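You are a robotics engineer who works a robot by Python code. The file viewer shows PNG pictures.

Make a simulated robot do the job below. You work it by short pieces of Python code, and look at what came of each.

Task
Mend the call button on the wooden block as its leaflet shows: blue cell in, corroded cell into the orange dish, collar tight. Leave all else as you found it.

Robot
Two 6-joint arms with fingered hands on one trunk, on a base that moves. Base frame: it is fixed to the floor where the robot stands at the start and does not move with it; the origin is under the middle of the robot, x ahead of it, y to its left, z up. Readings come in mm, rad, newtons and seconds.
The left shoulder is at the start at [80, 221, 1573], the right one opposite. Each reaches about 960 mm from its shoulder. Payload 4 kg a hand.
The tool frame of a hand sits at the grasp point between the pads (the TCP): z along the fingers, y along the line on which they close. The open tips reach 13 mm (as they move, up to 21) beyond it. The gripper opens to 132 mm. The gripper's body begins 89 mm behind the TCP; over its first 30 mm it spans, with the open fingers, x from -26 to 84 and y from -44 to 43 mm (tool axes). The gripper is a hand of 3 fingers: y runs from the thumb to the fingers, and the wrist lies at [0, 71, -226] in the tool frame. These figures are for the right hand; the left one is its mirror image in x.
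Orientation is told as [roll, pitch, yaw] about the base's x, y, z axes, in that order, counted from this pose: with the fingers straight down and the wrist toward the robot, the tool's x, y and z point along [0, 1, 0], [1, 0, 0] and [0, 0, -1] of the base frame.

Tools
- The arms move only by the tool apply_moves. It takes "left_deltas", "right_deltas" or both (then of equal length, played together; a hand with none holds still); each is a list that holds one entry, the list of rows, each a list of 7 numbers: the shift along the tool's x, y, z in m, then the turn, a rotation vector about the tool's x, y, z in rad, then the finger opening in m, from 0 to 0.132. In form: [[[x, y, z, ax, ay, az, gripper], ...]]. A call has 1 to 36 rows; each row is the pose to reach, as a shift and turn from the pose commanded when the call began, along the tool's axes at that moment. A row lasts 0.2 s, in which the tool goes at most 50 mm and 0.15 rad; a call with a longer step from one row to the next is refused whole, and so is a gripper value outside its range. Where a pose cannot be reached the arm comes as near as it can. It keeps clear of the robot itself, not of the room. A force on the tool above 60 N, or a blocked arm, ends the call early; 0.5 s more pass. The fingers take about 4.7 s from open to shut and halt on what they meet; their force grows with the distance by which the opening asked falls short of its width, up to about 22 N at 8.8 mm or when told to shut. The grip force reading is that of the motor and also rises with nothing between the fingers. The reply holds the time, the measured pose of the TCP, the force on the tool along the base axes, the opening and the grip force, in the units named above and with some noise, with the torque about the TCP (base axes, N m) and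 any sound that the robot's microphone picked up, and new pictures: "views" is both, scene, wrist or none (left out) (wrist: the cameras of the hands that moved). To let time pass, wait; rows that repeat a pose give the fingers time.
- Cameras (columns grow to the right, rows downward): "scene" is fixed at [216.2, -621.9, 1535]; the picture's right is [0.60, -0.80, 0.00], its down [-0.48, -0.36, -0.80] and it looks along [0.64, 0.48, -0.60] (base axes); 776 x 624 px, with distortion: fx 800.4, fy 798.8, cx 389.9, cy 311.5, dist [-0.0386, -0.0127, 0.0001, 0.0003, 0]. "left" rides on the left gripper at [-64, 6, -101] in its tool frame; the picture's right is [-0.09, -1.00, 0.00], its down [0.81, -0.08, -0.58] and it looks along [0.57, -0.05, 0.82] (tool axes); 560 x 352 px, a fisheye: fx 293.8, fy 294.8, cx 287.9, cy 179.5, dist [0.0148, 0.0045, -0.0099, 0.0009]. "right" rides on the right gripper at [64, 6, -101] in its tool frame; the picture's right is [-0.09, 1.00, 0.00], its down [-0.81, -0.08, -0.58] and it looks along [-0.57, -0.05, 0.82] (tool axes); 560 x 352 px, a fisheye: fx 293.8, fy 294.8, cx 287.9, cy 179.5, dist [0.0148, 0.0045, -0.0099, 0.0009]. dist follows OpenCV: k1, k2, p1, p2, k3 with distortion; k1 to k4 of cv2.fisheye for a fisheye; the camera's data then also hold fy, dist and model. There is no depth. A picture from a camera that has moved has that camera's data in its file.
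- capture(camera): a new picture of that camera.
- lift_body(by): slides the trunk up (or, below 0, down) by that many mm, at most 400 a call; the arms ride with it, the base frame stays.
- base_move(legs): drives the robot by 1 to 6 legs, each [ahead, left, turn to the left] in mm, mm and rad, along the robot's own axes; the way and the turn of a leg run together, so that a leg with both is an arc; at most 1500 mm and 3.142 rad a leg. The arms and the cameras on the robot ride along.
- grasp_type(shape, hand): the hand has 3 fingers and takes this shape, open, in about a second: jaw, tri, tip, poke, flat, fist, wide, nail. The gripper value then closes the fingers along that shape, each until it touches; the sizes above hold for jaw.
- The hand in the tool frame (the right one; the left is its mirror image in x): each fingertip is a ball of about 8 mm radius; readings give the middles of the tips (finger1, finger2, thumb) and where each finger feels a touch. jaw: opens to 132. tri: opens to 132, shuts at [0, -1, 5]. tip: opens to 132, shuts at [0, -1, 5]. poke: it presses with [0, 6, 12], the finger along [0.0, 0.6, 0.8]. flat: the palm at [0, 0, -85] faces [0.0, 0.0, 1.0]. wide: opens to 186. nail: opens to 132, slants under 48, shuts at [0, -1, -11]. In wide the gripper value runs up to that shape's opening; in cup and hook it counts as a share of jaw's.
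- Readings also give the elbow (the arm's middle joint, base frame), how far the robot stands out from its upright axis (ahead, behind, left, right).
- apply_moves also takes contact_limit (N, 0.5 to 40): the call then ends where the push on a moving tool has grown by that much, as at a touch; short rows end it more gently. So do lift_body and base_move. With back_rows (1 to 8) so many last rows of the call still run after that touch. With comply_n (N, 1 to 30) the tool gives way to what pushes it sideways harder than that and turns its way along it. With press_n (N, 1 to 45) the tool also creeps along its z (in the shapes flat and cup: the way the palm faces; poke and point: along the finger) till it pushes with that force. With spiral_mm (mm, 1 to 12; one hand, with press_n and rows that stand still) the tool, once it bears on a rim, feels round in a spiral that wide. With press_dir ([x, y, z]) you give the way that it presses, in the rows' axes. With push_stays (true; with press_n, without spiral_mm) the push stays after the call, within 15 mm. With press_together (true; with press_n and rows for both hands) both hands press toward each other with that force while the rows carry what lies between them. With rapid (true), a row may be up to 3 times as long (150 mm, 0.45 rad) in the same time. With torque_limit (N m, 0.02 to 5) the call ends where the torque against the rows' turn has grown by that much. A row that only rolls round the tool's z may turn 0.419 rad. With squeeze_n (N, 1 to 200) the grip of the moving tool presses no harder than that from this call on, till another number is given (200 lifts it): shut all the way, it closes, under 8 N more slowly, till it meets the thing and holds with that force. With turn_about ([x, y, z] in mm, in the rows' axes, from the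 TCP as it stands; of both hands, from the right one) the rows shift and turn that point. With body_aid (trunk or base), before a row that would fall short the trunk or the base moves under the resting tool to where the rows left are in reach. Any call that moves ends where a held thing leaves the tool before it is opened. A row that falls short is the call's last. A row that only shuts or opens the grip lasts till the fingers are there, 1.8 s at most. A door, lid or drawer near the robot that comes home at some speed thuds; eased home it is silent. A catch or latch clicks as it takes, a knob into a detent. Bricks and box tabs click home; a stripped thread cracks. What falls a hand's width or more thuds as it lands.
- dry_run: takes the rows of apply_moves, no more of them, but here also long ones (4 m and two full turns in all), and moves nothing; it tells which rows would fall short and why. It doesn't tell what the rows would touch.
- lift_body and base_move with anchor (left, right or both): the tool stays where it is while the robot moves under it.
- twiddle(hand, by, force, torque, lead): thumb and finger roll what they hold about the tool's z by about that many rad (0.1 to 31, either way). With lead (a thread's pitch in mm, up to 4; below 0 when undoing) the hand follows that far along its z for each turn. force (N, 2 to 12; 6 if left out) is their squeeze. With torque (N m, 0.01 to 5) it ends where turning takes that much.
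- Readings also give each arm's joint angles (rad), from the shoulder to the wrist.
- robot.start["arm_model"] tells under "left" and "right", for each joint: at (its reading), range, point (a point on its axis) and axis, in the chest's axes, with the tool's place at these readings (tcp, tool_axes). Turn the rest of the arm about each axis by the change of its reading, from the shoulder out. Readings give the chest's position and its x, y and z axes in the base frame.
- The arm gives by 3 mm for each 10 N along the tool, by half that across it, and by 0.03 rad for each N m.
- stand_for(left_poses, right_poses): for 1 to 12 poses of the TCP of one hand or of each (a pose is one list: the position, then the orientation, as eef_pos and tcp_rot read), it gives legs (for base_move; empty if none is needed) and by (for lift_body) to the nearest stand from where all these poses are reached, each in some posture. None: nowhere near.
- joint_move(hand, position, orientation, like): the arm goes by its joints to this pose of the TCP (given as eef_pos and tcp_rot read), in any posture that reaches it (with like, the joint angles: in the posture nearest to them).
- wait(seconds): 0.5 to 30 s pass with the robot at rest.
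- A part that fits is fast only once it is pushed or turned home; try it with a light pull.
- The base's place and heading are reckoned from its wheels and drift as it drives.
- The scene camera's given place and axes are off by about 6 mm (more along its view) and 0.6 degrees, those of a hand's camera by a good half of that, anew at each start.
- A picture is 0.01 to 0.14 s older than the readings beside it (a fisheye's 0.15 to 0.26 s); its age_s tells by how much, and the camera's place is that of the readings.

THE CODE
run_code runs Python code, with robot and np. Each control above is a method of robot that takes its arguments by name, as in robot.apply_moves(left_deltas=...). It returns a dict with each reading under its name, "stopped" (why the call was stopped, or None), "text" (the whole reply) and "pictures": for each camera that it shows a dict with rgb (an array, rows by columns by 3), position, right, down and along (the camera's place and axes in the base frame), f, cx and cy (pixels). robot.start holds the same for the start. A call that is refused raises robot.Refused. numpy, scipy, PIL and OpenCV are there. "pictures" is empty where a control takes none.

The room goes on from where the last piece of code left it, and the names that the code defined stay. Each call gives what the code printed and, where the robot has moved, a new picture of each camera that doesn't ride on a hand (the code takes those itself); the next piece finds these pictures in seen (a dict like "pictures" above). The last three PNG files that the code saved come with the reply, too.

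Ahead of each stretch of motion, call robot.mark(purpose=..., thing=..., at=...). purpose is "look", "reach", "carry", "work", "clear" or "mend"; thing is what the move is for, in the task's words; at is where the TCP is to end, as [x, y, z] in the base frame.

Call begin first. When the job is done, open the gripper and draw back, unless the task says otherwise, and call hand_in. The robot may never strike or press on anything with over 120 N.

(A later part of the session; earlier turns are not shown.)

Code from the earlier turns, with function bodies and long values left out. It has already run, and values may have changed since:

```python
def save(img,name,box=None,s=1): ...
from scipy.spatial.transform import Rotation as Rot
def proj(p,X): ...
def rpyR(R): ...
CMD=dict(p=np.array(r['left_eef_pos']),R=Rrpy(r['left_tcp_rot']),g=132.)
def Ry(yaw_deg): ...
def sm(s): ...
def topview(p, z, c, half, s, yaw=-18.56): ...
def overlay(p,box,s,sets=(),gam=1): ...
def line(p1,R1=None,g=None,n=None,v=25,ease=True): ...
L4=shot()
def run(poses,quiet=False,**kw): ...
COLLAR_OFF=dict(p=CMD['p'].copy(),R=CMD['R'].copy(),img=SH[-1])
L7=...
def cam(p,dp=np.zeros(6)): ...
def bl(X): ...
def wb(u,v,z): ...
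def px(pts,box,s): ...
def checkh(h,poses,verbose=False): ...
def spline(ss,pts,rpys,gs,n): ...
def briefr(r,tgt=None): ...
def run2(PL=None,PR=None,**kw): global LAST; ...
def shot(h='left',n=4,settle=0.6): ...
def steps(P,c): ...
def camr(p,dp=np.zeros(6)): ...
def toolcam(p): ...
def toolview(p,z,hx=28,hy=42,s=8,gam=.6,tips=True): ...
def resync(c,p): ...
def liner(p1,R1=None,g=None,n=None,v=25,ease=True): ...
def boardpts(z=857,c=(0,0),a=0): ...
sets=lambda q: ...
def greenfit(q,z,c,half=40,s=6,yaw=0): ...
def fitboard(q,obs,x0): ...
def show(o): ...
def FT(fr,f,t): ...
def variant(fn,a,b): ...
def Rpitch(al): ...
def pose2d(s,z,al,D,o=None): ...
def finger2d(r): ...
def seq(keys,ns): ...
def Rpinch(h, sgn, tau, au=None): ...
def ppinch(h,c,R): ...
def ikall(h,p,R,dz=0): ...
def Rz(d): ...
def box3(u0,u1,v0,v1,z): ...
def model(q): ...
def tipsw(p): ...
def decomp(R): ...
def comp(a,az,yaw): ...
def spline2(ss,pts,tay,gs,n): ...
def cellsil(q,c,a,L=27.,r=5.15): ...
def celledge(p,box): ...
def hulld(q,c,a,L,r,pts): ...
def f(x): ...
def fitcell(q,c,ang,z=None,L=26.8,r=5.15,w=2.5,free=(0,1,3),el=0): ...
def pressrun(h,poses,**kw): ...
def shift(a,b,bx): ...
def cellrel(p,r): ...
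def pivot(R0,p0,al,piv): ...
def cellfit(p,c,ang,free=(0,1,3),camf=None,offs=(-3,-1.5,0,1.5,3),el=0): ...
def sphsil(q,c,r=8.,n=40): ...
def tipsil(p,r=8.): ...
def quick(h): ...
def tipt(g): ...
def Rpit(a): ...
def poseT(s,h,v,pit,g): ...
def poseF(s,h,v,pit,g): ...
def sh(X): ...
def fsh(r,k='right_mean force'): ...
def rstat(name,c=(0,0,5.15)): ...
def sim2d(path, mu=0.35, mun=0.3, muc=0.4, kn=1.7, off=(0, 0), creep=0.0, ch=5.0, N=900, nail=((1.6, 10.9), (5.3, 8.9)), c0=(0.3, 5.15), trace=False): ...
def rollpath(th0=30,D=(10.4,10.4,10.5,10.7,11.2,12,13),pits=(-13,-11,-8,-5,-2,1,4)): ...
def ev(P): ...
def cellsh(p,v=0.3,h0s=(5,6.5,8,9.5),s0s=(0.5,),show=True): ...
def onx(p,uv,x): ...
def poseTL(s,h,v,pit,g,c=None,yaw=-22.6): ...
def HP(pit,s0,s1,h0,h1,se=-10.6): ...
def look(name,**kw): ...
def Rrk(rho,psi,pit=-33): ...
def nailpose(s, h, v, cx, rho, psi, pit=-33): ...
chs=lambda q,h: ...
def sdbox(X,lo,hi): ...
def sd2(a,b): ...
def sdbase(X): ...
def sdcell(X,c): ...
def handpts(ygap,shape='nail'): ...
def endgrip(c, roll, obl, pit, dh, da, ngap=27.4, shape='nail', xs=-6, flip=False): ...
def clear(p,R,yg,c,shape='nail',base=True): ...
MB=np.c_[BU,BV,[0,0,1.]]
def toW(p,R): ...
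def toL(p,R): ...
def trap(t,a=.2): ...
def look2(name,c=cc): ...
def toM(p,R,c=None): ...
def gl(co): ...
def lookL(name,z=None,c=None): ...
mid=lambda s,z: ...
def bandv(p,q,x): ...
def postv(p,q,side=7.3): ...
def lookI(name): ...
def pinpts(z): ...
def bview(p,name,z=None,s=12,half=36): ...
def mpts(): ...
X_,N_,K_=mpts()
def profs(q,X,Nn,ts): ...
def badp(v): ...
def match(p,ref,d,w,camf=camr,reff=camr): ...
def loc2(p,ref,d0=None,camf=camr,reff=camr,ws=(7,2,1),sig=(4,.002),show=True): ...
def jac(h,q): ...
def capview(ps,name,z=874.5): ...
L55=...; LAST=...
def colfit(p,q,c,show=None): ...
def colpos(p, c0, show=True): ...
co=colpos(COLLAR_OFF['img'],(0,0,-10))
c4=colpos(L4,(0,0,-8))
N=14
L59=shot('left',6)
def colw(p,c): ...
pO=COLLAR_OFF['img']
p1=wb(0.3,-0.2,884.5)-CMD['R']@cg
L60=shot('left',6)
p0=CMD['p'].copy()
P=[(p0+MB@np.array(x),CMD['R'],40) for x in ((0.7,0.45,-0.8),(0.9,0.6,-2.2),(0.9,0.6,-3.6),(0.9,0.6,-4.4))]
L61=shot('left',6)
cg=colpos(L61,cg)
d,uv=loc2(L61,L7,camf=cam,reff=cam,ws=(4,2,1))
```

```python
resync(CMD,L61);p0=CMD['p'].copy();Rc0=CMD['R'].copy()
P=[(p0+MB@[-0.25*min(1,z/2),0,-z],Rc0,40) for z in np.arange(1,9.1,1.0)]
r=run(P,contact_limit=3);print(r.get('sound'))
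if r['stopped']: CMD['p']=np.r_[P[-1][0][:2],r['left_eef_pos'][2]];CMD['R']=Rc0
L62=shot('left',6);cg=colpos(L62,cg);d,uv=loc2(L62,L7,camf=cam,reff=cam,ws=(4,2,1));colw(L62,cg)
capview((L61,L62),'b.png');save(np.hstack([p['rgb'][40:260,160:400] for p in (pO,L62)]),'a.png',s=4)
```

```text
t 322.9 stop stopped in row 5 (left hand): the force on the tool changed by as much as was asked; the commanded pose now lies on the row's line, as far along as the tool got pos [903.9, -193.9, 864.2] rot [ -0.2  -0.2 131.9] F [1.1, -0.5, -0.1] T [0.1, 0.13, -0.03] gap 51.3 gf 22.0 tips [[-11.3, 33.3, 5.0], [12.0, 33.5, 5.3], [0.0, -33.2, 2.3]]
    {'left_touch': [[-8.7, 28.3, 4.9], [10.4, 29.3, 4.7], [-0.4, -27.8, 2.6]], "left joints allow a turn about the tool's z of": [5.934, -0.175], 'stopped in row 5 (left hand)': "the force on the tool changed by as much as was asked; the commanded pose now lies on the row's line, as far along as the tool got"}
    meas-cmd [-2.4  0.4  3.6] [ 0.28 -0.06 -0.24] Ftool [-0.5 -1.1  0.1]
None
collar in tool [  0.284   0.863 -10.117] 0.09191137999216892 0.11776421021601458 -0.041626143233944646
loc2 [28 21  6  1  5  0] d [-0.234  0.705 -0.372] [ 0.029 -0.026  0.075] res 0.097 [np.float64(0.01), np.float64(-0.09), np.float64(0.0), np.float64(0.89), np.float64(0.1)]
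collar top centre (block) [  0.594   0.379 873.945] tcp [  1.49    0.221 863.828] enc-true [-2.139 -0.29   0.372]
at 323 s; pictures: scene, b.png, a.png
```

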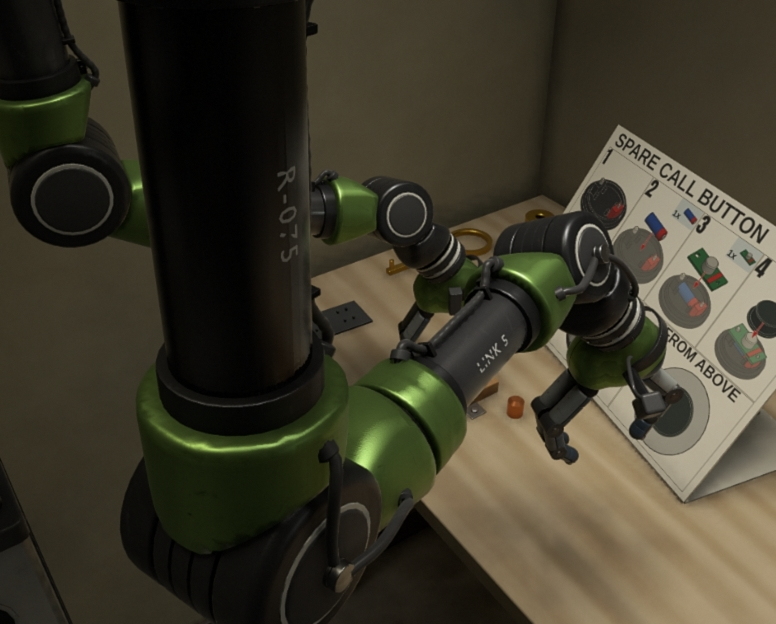

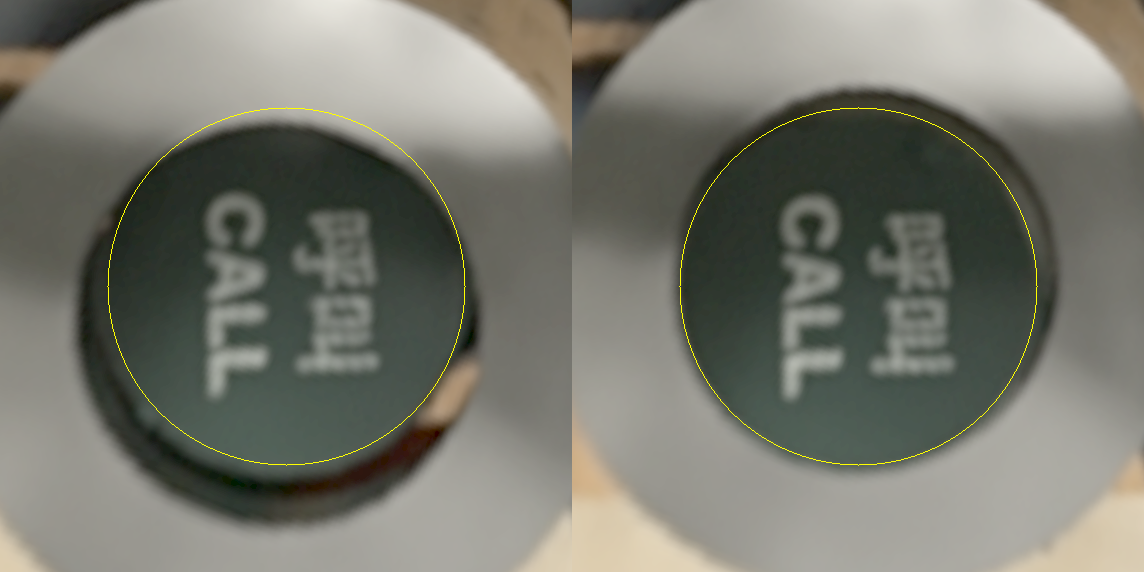

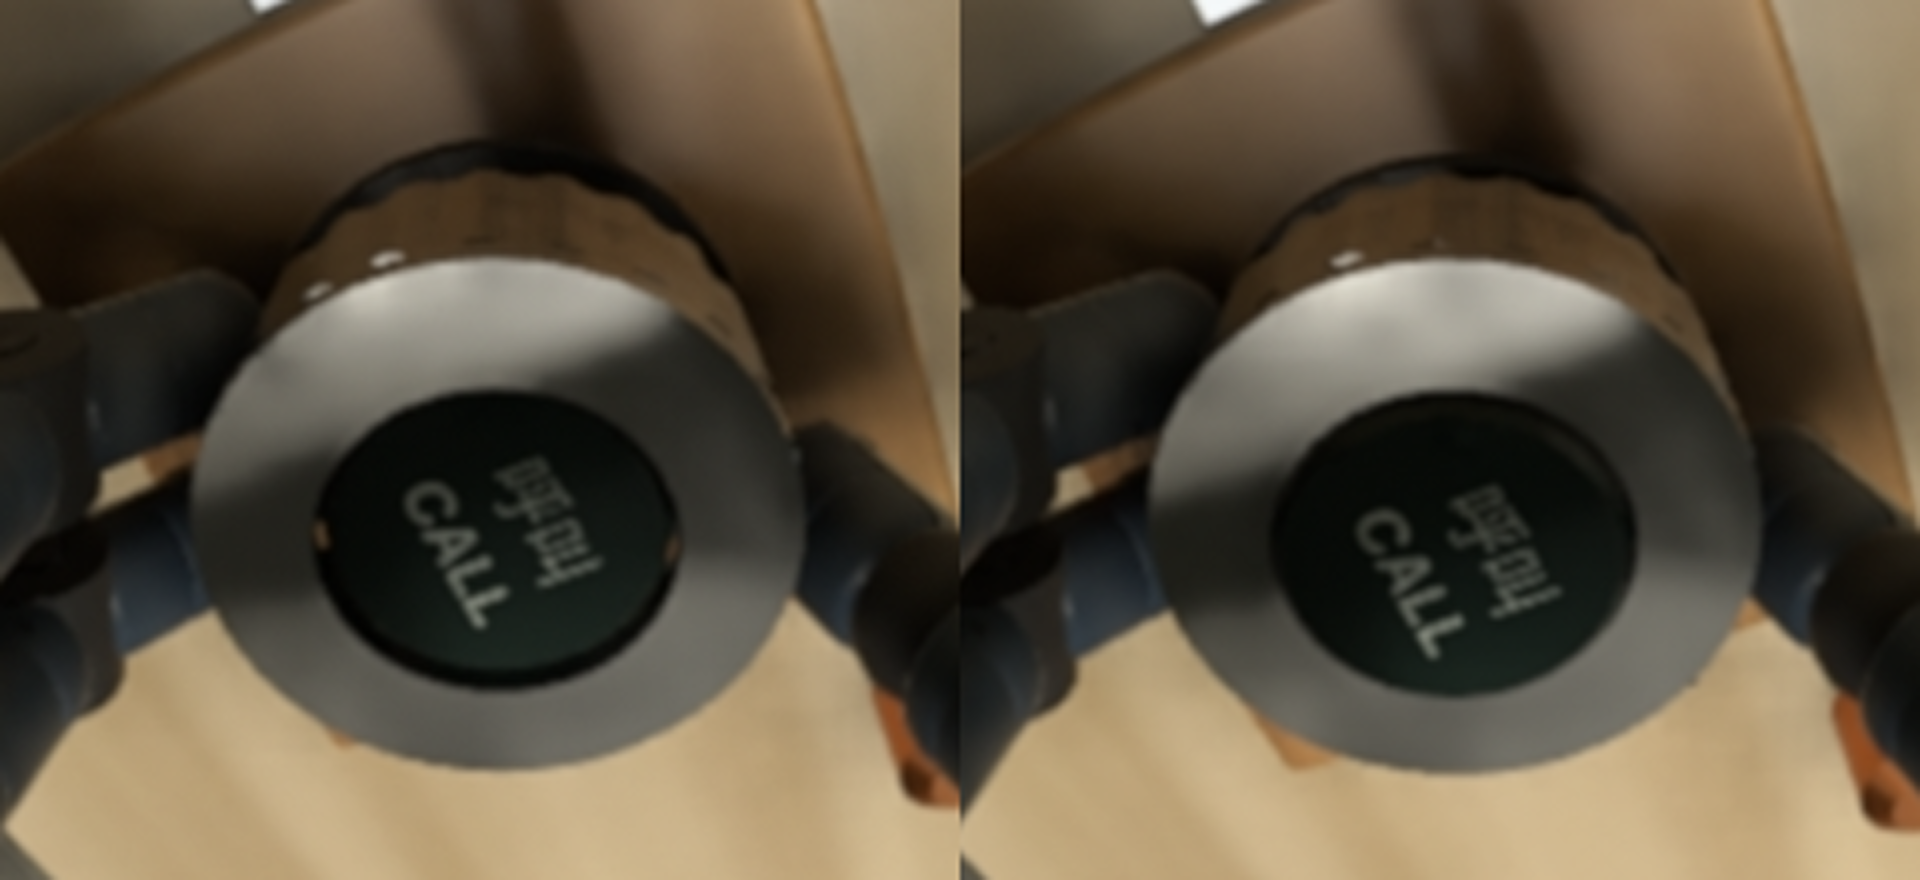

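```python
YAW=np.degrees(rpyR(CMD['R'])[2]);print(YAW,CMD['p'])
CAX=np.array([904.9,-194.0])
def screw(d,e,step=8.0,lead=2.0,press=3,tl=0.3,tail=0):
    global YAW
    n=int(np.ceil(abs(d)/step));c=CMD['p'].copy();e=np.array(e,float)
    off=c[:2]-(CAX-CMD['R'][:2,:2]@e);P=[]
    for i in range(1,n+1):
        R=Ry(YAW+d*i/n);w=max(0,1-i/min(n,4));P.append((np.r_[CAX-R[:2,:2]@e+off*w,c[2]+lead*d*i/n/360],R,40))
    P+=[P[-1]]*tail
    kw=dict(torque_limit=tl)
    r=pressrun('left',P,press_n=press,**kw) if press else run2(P,None,**kw)
    if r['stopped']:
        y=np.degrees(r['left_tcp_rot'][2]);m=YAW+d/2;YAW=m+(y-m+180)%360-180
        CMD.update(R=Ry(YAW),p=np.r_[CAX-Ry(YAW)[:2,:2]@e,r['left_eef_pos'][2]])
    else: YAW+=d
    print('YAW',YAW);return r
def colcheck(name='a.png',c0=None):
    global cg
    p=shot('left',5,0.3);cg=colpos(p,cg if c0 is None else c0)
    try: d,uv=loc2(p,L7,camf=cam,reff=cam,ws=(4,2,1));colw(p,cg);save(overlay(cam(p,d),(110,0,450,280),3,[proj(cam(p,d),X_[K_<4]),uv],gam=.7),name)
    except Exception as ex: print('loc failed',ex);save(p['rgb'],name,s=2)
    return p
robot.mark(purpose='work',thing='collar (screw it on)',at=[904.9,-194.0,859.0])
r=screw(-152,(0.4,1.0))
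L63=colcheck()
```

```text
132.1304762553556 [ 906.273 -194.315  864.2  ]
t 327.4 stop None pos [901.9, -192.1, 863.4] rot [  0.2  -0.3 -20.3] F [-0.6, 2.1, 1.6] T [-0.01, -0.02, 0.05] gap 51.3 gf 21.9 tips [[-11.9, 33.2, 5.8], [12.0, 33.5, 5.3], [0.0, -33.2, 2.3]]
    {'left_touch': [[-10.3, 29.3, 4.3], [9.1, 28.4, 5.3], [0.3, -28.0, 3.2]], "left joints allow a turn about the tool's z of": [3.142, -2.793]}
    meas-cmd [-1.9  1.9  0. ] [ 0.06 -0.33 -0.41] [-831.0, 9.0]
YAW -19.869523744644397
collar in tool [  0.707   0.79  -10.415] 0.09775512053313307 0.09077809402396575 -0.07063839435324581
loc2 [10  5  5  0  2  5] d [-0.767 -0.642  0.469] [-0.005 -0.03   0.099] res 0.107 [np.float64(0.02), np.float64(-0.07), np.float64(0.05), np.float64(-0.47), np.float64(-0.2)]
collar top centre (block) [ -0.185  -1.069 874.284] tcp [ -0.978  -1.767 863.869] enc-true [-1.156  2.578 -0.469]
at 327 s; pictures: scene, a.png
```

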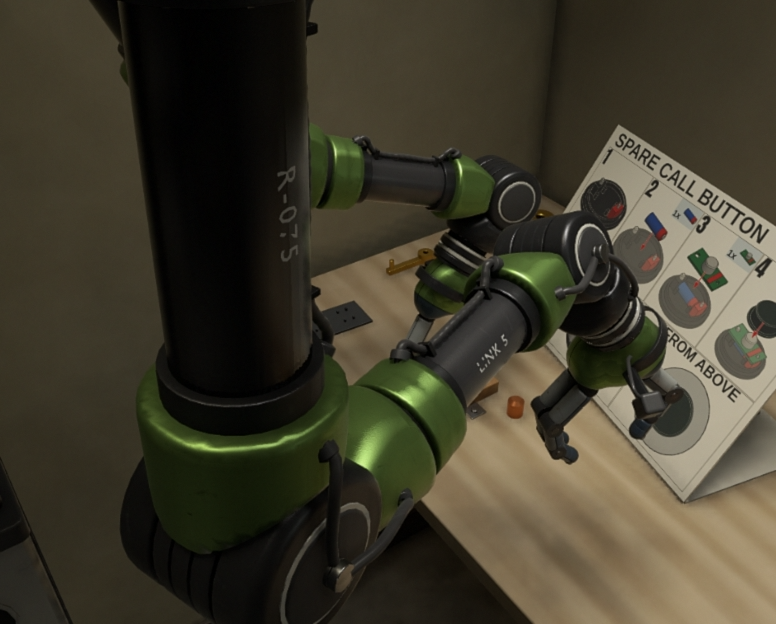

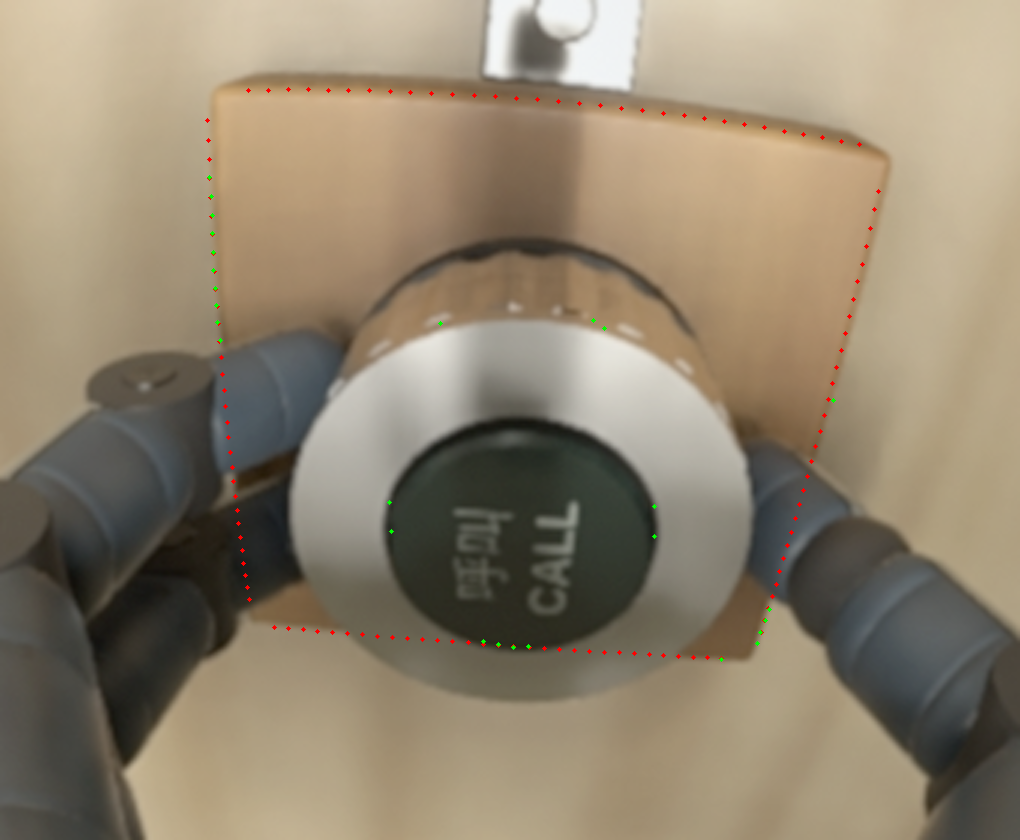

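```python
r=screw(-196-YAW,(0.4,0.9))
L64=colcheck()
```

```text
t 332.6 stop None pos [903.9, -192.8, 861.7] rot [ -0.1   0.2 163.9] F [0.2, 2.7, 1.9] T [0.05, 0.06, 0.04] gap 51.3 gf 21.5 tips [[-11.9, 33.2, 5.8], [11.6, 32.8, 5.2], [-0.2, -34.0, 4.4]]
    {'left_touch': [[-9.9, 28.2, 5.1], [10.9, 29.5, 4.6], [-0.4, -28.0, 4.2]], "left joints allow a turn about the tool's z of": [0.175, -5.934]}
    meas-cmd [-2.   1.1 -0.7] [ 0.06 -0.2  -0.08] [-831.0, 9.0]
YAW -196.0
collar in tool [  0.223   0.418 -10.419] 0.12052245861359623 0.16496465898559443 -0.04157473109640364
loc2 [19 15  2  4  4  0] d [-0.136  0.31  -0.59 ] [-0.015  0.014  1.416] res 0.099 [np.float64(-0.0), np.float64(0.06), np.float64(-0.65), np.float64(0.04), np.float64(-0.34)]
collar top centre (block) [  0.79   -0.076 871.53 ] tcp [  1.187   0.176 861.11 ] enc-true [-1.839  0.753  0.59 ]
at 333 s; pictures: scene, a.png
```

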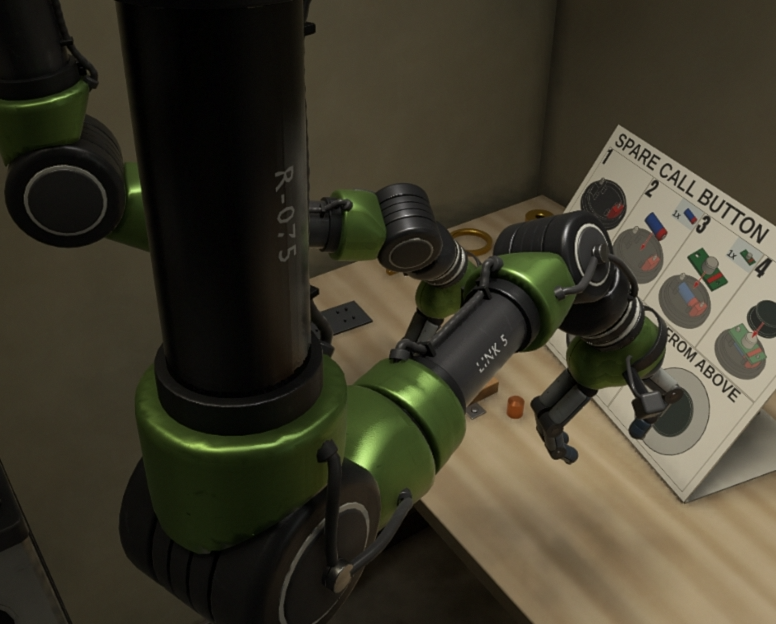

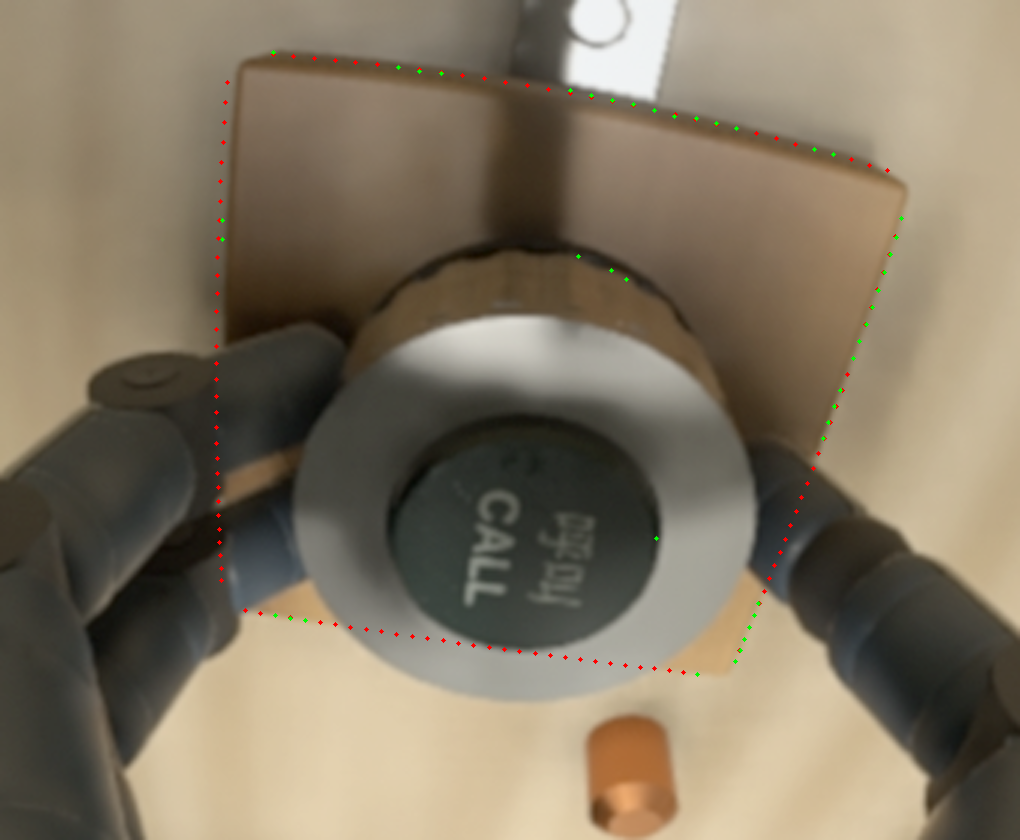

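```python
def swing2(d,z,gopen=74):
    global YAW
    c=np.r_[CAX,z];n=int(np.ceil(abs(d)/19))
    P=[(c,Ry(YAW),40),(c,Ry(YAW),gopen)]+[(c,Ry(YAW+d*i/n),gopen) for i in range(1,n+1)]
    P+=[P[-1]]+[(c,Ry(YAW+d),40)]*3
    r=run(P);YAW+=d;return r
r=swing2(328,861.9)
L65=colcheck()
```

```text
t 339.2 stop None pos [902.5, -194.6, 861.0] rot [ -0.5  -0.1 131.6] F [1.6, -1.4, 0.9] T [0.0, 0.03, 0.05] gap 51.8 gf 22.0 tips [[-12.0, 34.1, 5.0], [11.8, 34.3, 5.4], [-1.0, -33.9, 3.6]]
    {'left_mean force': [0.66, -0.65, 0.09], 'left_touch': [[-10.1, 28.3, 5.4], [9.6, 29.2, 4.5], [0.1, -27.8, 2.8]], "left joints allow a turn about the tool's z of": [5.934, -0.175]}
    meas-cmd [-2.4 -0.6 -0.9] [ 0.39 -0.35 -0.45] Ftool [-0.3 -2.1 -0.9]
collar in tool [ -0.829   0.768 -11.944] 0.13069409837896195 0.15929000667268767 -0.04760287238049976
loc2 [25 19  7  2  7  0] d [ 0.367 -0.12  -1.339] [ 0.073 -0.044 -0.099] res 0.107 [np.float64(-0.01), np.float64(0.01), np.float64(-0.01), np.float64(0.8), np.float64(0.11)]
collar top centre (block) [  0.653   0.566 872.506] tcp [  0.928  -0.514 860.561] enc-true [-2.767 -0.48   0.439]
at 339 s; pictures: scene, a.png
```

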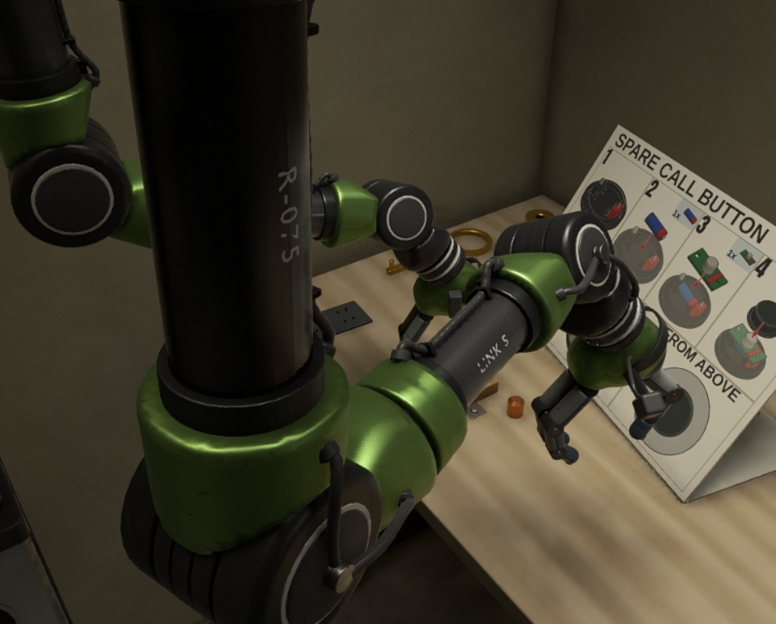

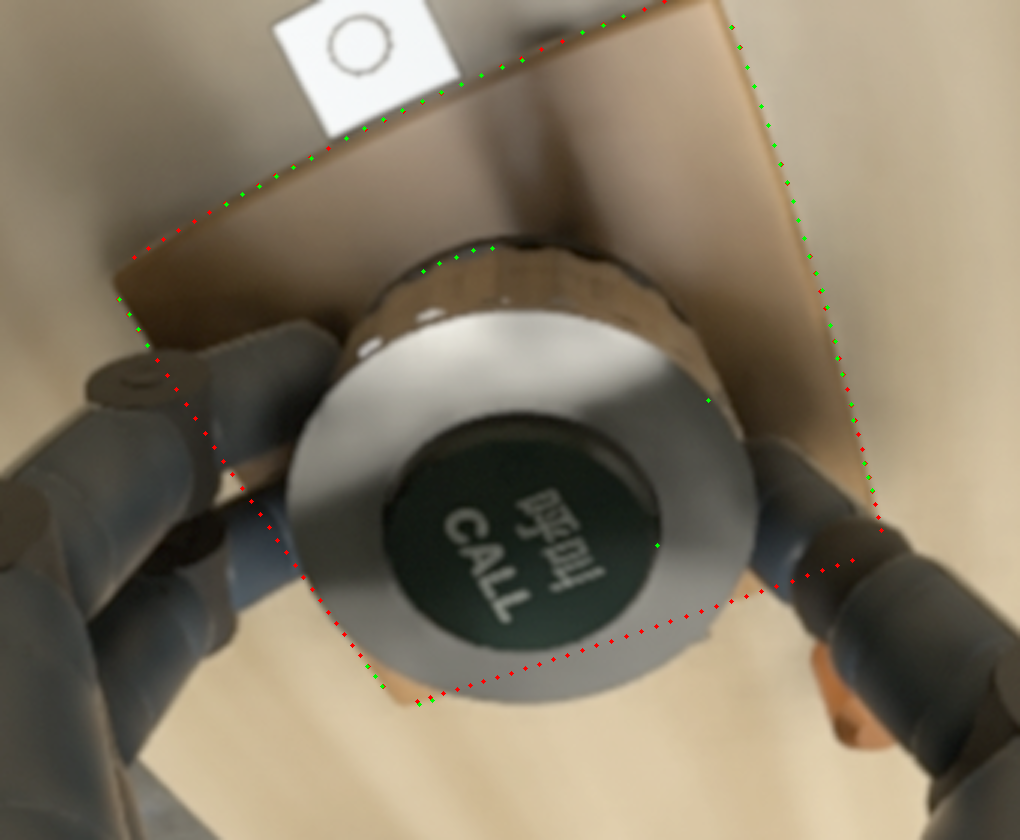

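```python
r=screw(-328,(0,0),step=14,lead=0,press=3,tl=0.3)
L66=colcheck()
```

```text
t 344.8 stop None pos [903.3, -195.1, 858.7] rot [ -0.4   0.2 164. ] F [1.7, 0.5, 2.1] T [0.01, -0.01, -0.02] gap 51.8 gf 21.7 tips [[-12.0, 32.5, 5.4], [11.8, 34.3, 5.4], [-1.0, -33.9, 3.6]]
    {'left_touch': [[-9.9, 28.4, 4.4], [10.7, 28.7, 5.1], [-0.3, -29.1, 3.9]], "left joints allow a turn about the tool's z of": [0.175, -5.934]}
    meas-cmd [-1.6 -1.1 -3.2] [ 0.32 -0.33  0.04] [-831.0, 9.0]
YAW -196.0
collar in tool [ -0.849   0.267 -12.345] 0.12007624327472044 0.20948592830824353 -0.05879664950815844
loc2 [18 18  1  7  5  0] d [ 0.721 -0.476 -1.16 ] [-0.018 -0.05   0.409] res 0.115 [np.float64(0.01), np.float64(-0.01), np.float64(-0.88), np.float64(0.06), np.float64(0.01)]
collar top centre (block) [  1.048   0.097 869.885] tcp [  1.379  -0.733 857.54 ] enc-true [-2.321 -0.624  1.16 ]
at 345 s; pictures: scene, a.png
```

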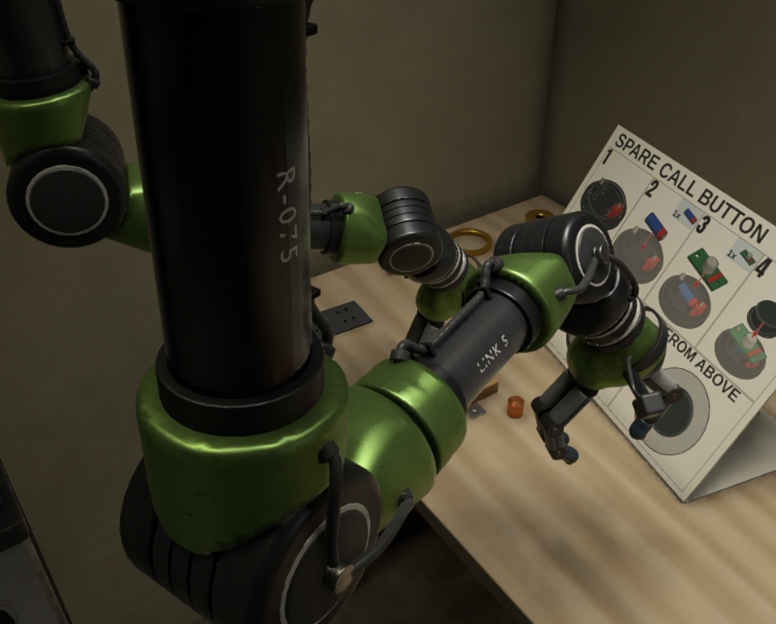

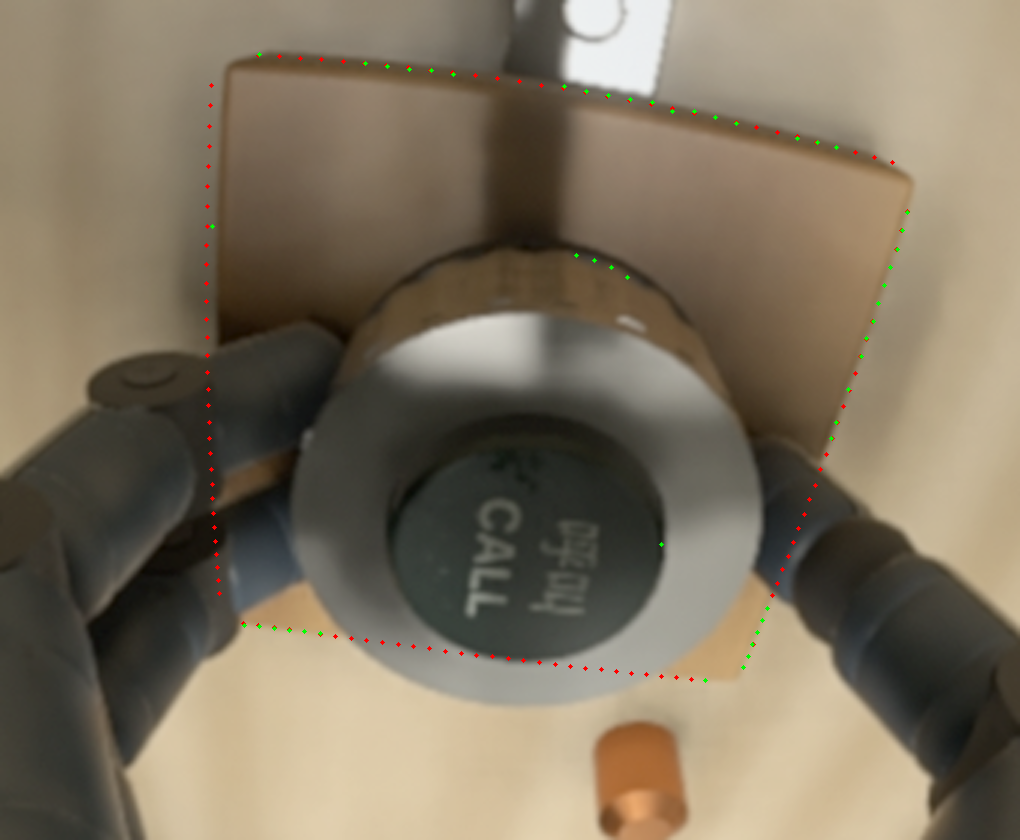

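```python
r=swing2(328,860.0)
r=screw(-280,(0,0),step=8,lead=0,press=3,tl=0.25)
print({k:v for k,v in r.items() if 'sound' in k.lower()})
L67=colcheck()
```

```text
t 351.4 stop None pos [902.8, -195.4, 858.8] rot [ -0.3   0.1 131.6] F [0.0, -0.6, 0.1] T [0.03, 0.04, 0.01] gap 51.5 gf 22.2 tips [[-11.6, 33.2, 4.4], [11.1, 33.2, 5.2], [-1.0, -33.9, 3.6]]
    {'left_mean force': [0.29, -0.08, 0.08], 'left_touch': [[-9.6, 29.5, 4.5], [9.4, 28.1, 4.4], [-0.1, -28.4, 3.1]], "left joints allow a turn about the tool's z of": [5.934, -0.175]}
    meas-cmd [-2.1 -1.4 -1.2] [ 0.19 -0.29 -0.39] Ftool [ 0.4 -0.4 -0.1]
t 358.2 stop stopped in row 31 (left hand): the torque grew by the amount asked; the commanded pose is now the measured one pos [902.7, -191.9, 857.7] rot [  -0.3    0.1 -105. ] F [1.2, 2.2, 0.2] T [-0.08, -0.01, -0.38] gap 51.7 gf 21.8 tips [[-12.5, 32.6, 5.6], [11.1, 33.2, 5.2], [-1.0, -33.9, 3.6]]
    {'left_touch': [[-8.5, 28.5, 5.3], [10.6, 27.8, 5.3], [0.2, -27.9, 2.5]], "left joints allow a turn about the tool's z of": [1.745, -4.189], 'stopped in row 31 (left hand)': 'the torque grew by the amount asked; the commanded pose is now the measured one'}
    meas-cmd [-2.2  2.1 -2.3] [ 0.22  0.2  43.03] [-831.0, 9.0]
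YAW -104.96586806796682
{}
collar in tool [ -0.384   0.26  -12.02 ] 0.12683658964676248 0.09389985543767665 -0.024421501883228558
loc2 [ 0  3 16  1  4  0] d [ 0.626 -0.841  1.666] [ 0.007  0.009 -1.211] res 0.135 [np.float64(-0.42), np.float64(0.04), np.float64(-0.12), np.float64(0.08)]
collar top centre (block) [  1.041  -1.39  871.386] tcp [  1.409  -1.11  859.366] enc-true [-2.826  2.941 -1.666]
at 358 s; pictures: scene, a.png
```

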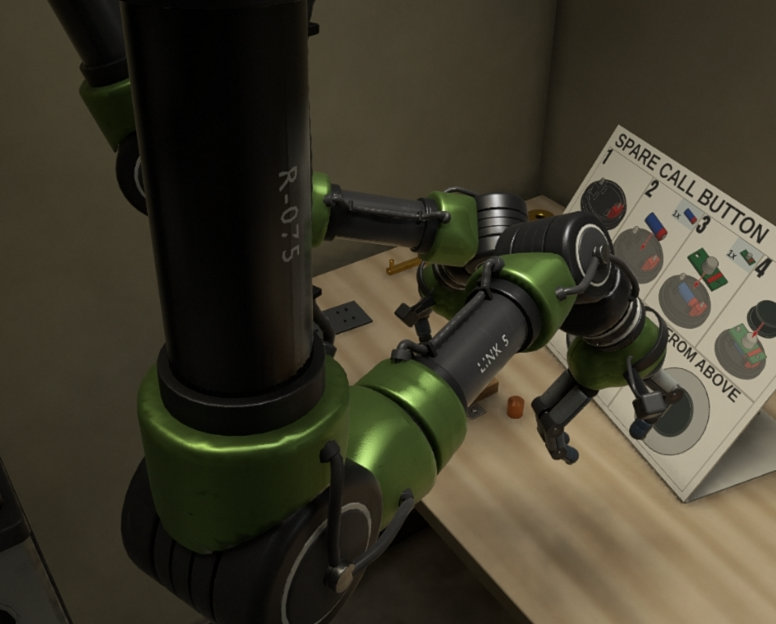

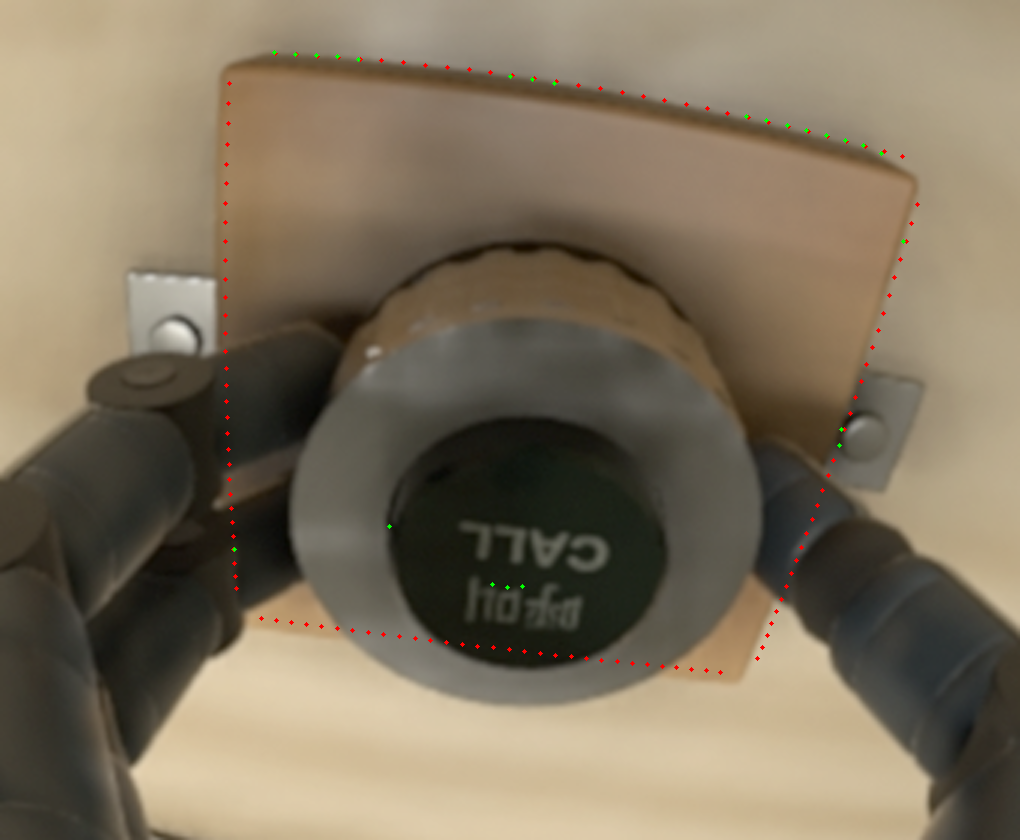

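```python
print(LAST['text'][-700:])
def nudge(d):
    global YAW
    YAW+=d;R=Rz(d)@CMD['R'];p=CMD['p'].copy()
    r=run([(p,R,40)]*2,quiet=True)
    print('yaw cmd',round(YAW,1),'meas',np.degrees(r['left_tcp_rot'][2]).round(1),'T',r['left_ft_torque'],'F',r['left_wrist_force'],'tips',r['left_fingertips'],'z',r['left_eef_pos'][2],r['stopped'],{k:v for k,v in r.items() if 'sound' in k.lower() or 'hear' in k.lower()})
    return r
SN=[L67]
for i in range(4):
    r=nudge(-2.0);SN.append(shot('left',3,0.25))
    if abs(r['left_ft_torque'][2])>0.42: break
save(np.vstack([np.hstack([p['rgb'][70:150,200:370] for p in SN[:3]])]),'a.png',s=3.5)
ims=[]
for p in SN:
    q=cam(dict(p,cR=p['R']));im=topview(q,846,np.r_[CAX,0]-p['cR'][:,0]*0+SN[0]['cR'][:,0]*-22,20,14,yaw=165);ims.append((255*(im/255.)**.6).astype(np.uint8)[100:380])
save(np.vstack(ims),'b.png')
```

```text
.03, -0.02]
right_finger_gap: 59.8
right_finger_force: 0.0
right_shape: nail
right_fingertips: [[12.3, 37.4, -2.6], [-12.0, 38.5, -2.7], [-0.6, -39.4, -4.3]]
right_joint angles: [-0.335, -0.22, 0.0, 1.836, -0.513, -1.08, -2.311]
right_elbow: [388.7, -403.5, 1203.9]
left joints allow a turn about the tool's z of: [1.745, -4.189]
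trunk travel left (down, up): [-831.0, 9.0]
robot x, y, heading: [429.4, -171.3, -0.313]
stands out: [519.0, 290.0, 315.0, 312.0]
chest position: [429.3, -171.1, 1578.6]
chest axes: [[0.9516, -0.3074, -0.0022], [0.3074, 0.9516, 0.0001], [0.002, -0.0008, 1.0]]
stopped in row 31 (left hand): the torque grew by the amount asked; the commanded pose is now the measured one
yaw cmd -107.0 meas -106.7 T [-0.05, -0.02, 0.11] F [1.0, 1.9, 1.6] tips [[-12.5, 32.6, 5.6], [11.1, 33.2, 5.2], [-1.0, -33.9, 3.6]] z 857.6 None {}
yaw cmd -109.0 meas -108.1 T [-0.03, -0.05, 0.38] F [1.5, 1.9, 0.1] tips [[-12.5, 32.6, 5.6], [11.1, 33.2, 5.2], [-1.0, -33.9, 3.6]] z 857.7 None {}
yaw cmd -111.0 meas -110.0 T [-0.08, -0.01, 0.41] F [2.8, 1.1, 0.6] tips [[-12.5, 32.6, 5.6], [11.1, 33.2, 5.2], [-1.0, -33.9, 3.6]] z 857.7 None {}
yaw cmd -113.0 meas -111.8 T [-0.02, 0.01, 0.37] F [3.2, 0.9, 1.5] tips [[-12.5, 32.6, 5.6], [11.1, 33.2, 5.2], [-1.0, -33.9, 3.6]] z 857.6 None {}
at 361 s; pictures: scene, a.png, b.png
```

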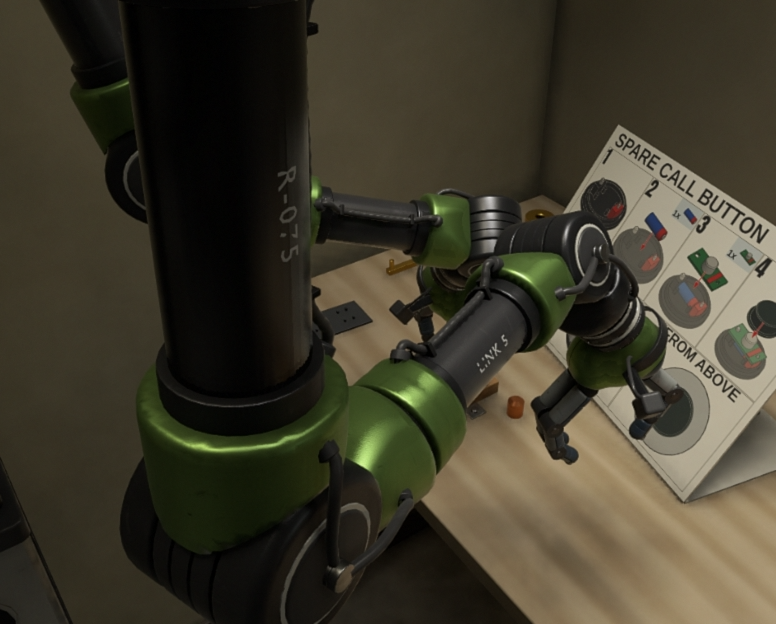

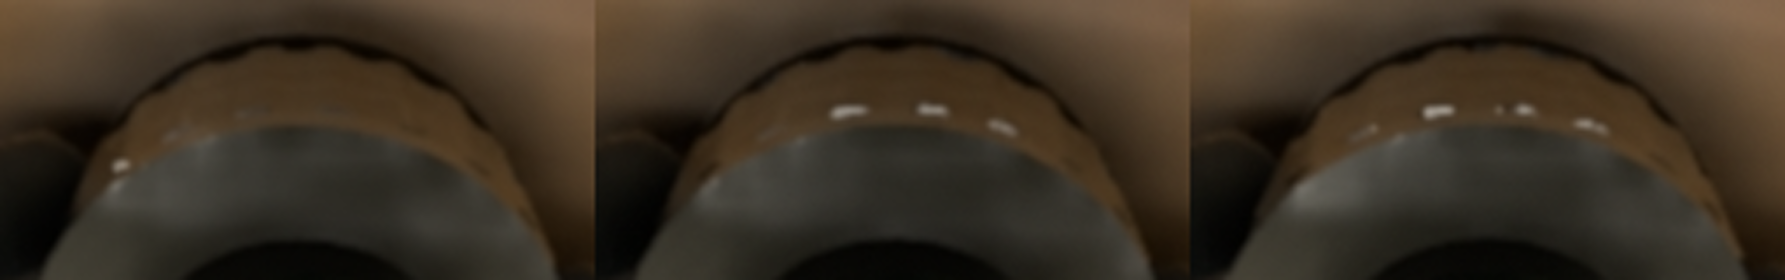

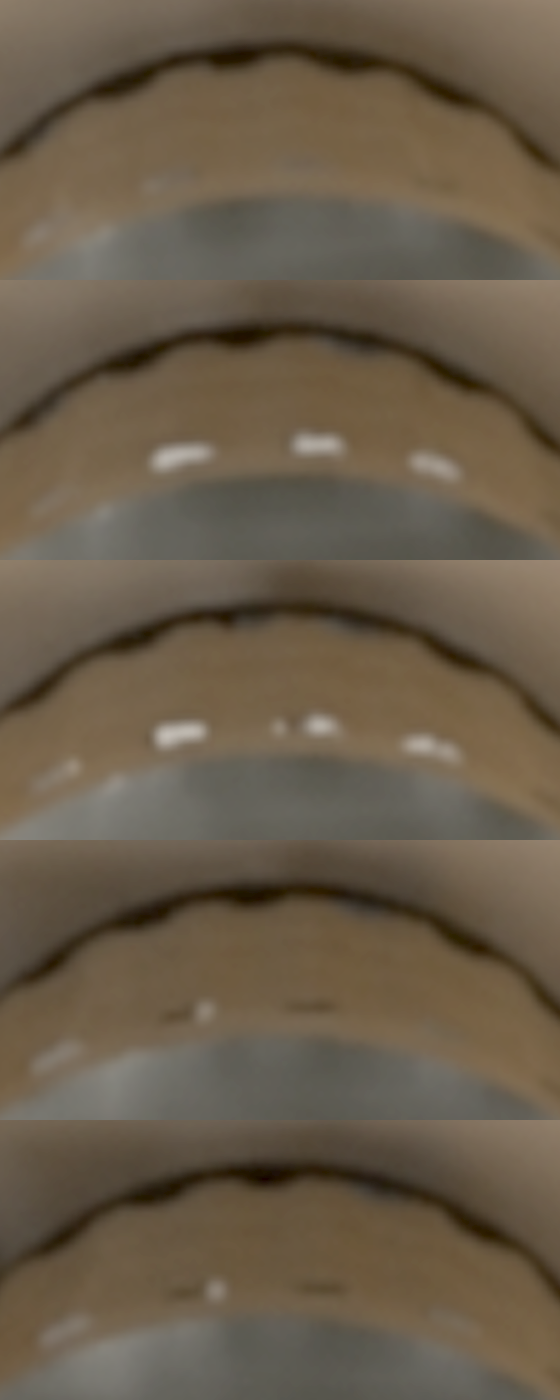

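```python
p=CMD['p'].copy();R0=CMD['R'].copy();y0=YAW
P=[(p,Rz(-1.0*i)@R0,40) for i in range(1,31)]
r=run(P,torque_limit=0.16)
YAW=np.degrees(r['left_tcp_rot'][2]) if r['stopped'] else y0-30
if r['stopped']: CMD.update(p=np.r_[CAX,r['left_eef_pos'][2]],R=Ry(YAW))
print(YAW,[l for l in r['text'].splitlines() if 'sound' in l.lower() or 'heard' in l.lower() or 'crack' in l.lower()])
L68=shot('left',4,0.3);SN.append(L68)
save(np.hstack([p['rgb'][60:250,190:380] for p in (SN[2],SN[4],L68)]),'a.png',s=3.3)
```

```text
t 362.4 stop stopped in row 7 (left hand): the torque grew by the amount asked; the commanded pose is now the measured one pos [902.8, -191.9, 857.8] rot [   0.    -0.1 -115.3] F [0.8, -0.3, -0.1] T [-0.02, -0.03, 0.36] gap 51.3 gf 22.3 tips [[-12.5, 32.6, 5.6], [11.1, 33.2, 5.2], [-1.0, -33.9, 3.6]]
    {'left_touch': [[-9.3, 28.7, 4.7], [9.6, 28.3, 5.1], [0.1, -27.7, 3.2]], "left joints allow a turn about the tool's z of": [1.571, -4.538], 'stopped in row 7 (left hand)': 'the torque grew by the amount asked; the commanded pose is now the measured one'}
    meas-cmd [-2.1  2.1  0.1] [-0.04  0.04 27.69] Ftool [ 0.9 -0.1  0.1]
-115.27910838032163 []
at 362 s; pictures: scene, a.png
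```

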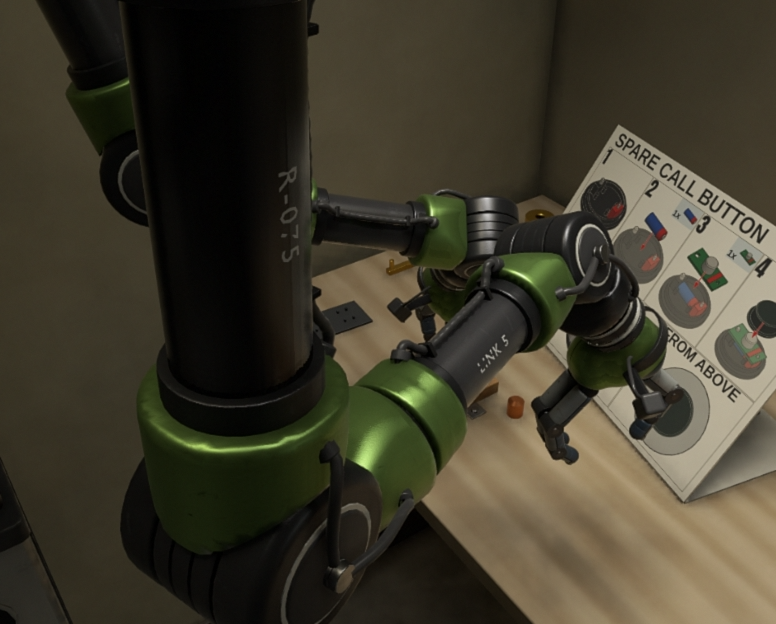

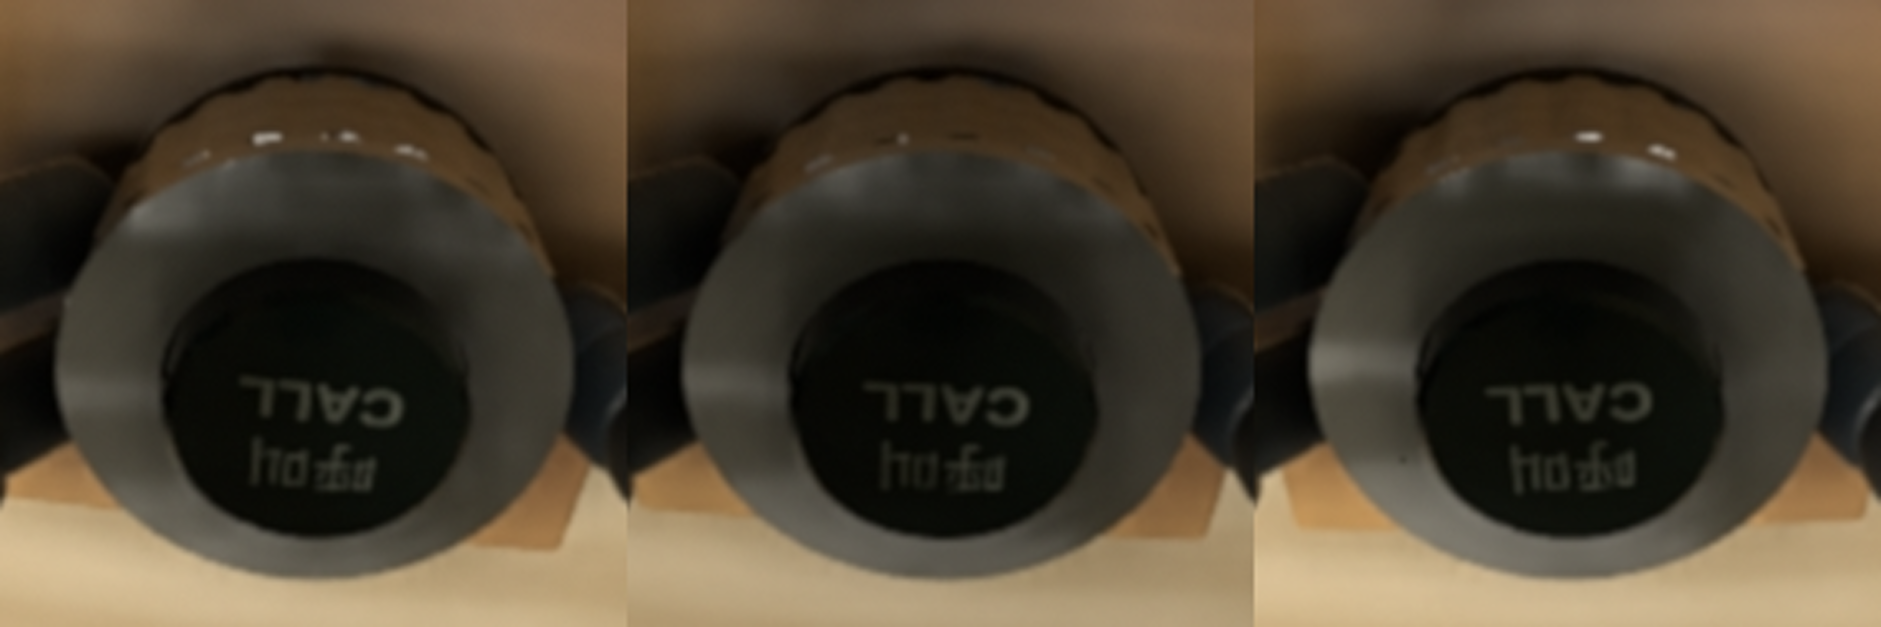

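```python
r=nudge(-1.5);L69=shot('left',4,0.25)
if r['left_ft_torque'][2]<0.55:
    r=nudge(-1.2);L69=shot('left',4,0.25)
save(np.hstack([p['rgb'][60:250,190:380] for p in (L68,L69)]),'a.png',s=4)
```

```text
yaw cmd -116.8 meas -116.4 T [-0.03, -0.03, 0.66] F [1.0, -0.4, 0.2] tips [[-12.5, 32.6, 5.6], [11.1, 33.2, 5.2], [-1.0, -33.9, 3.6]] z 857.8 None {}
at 363 s; pictures: scene, a.png
```

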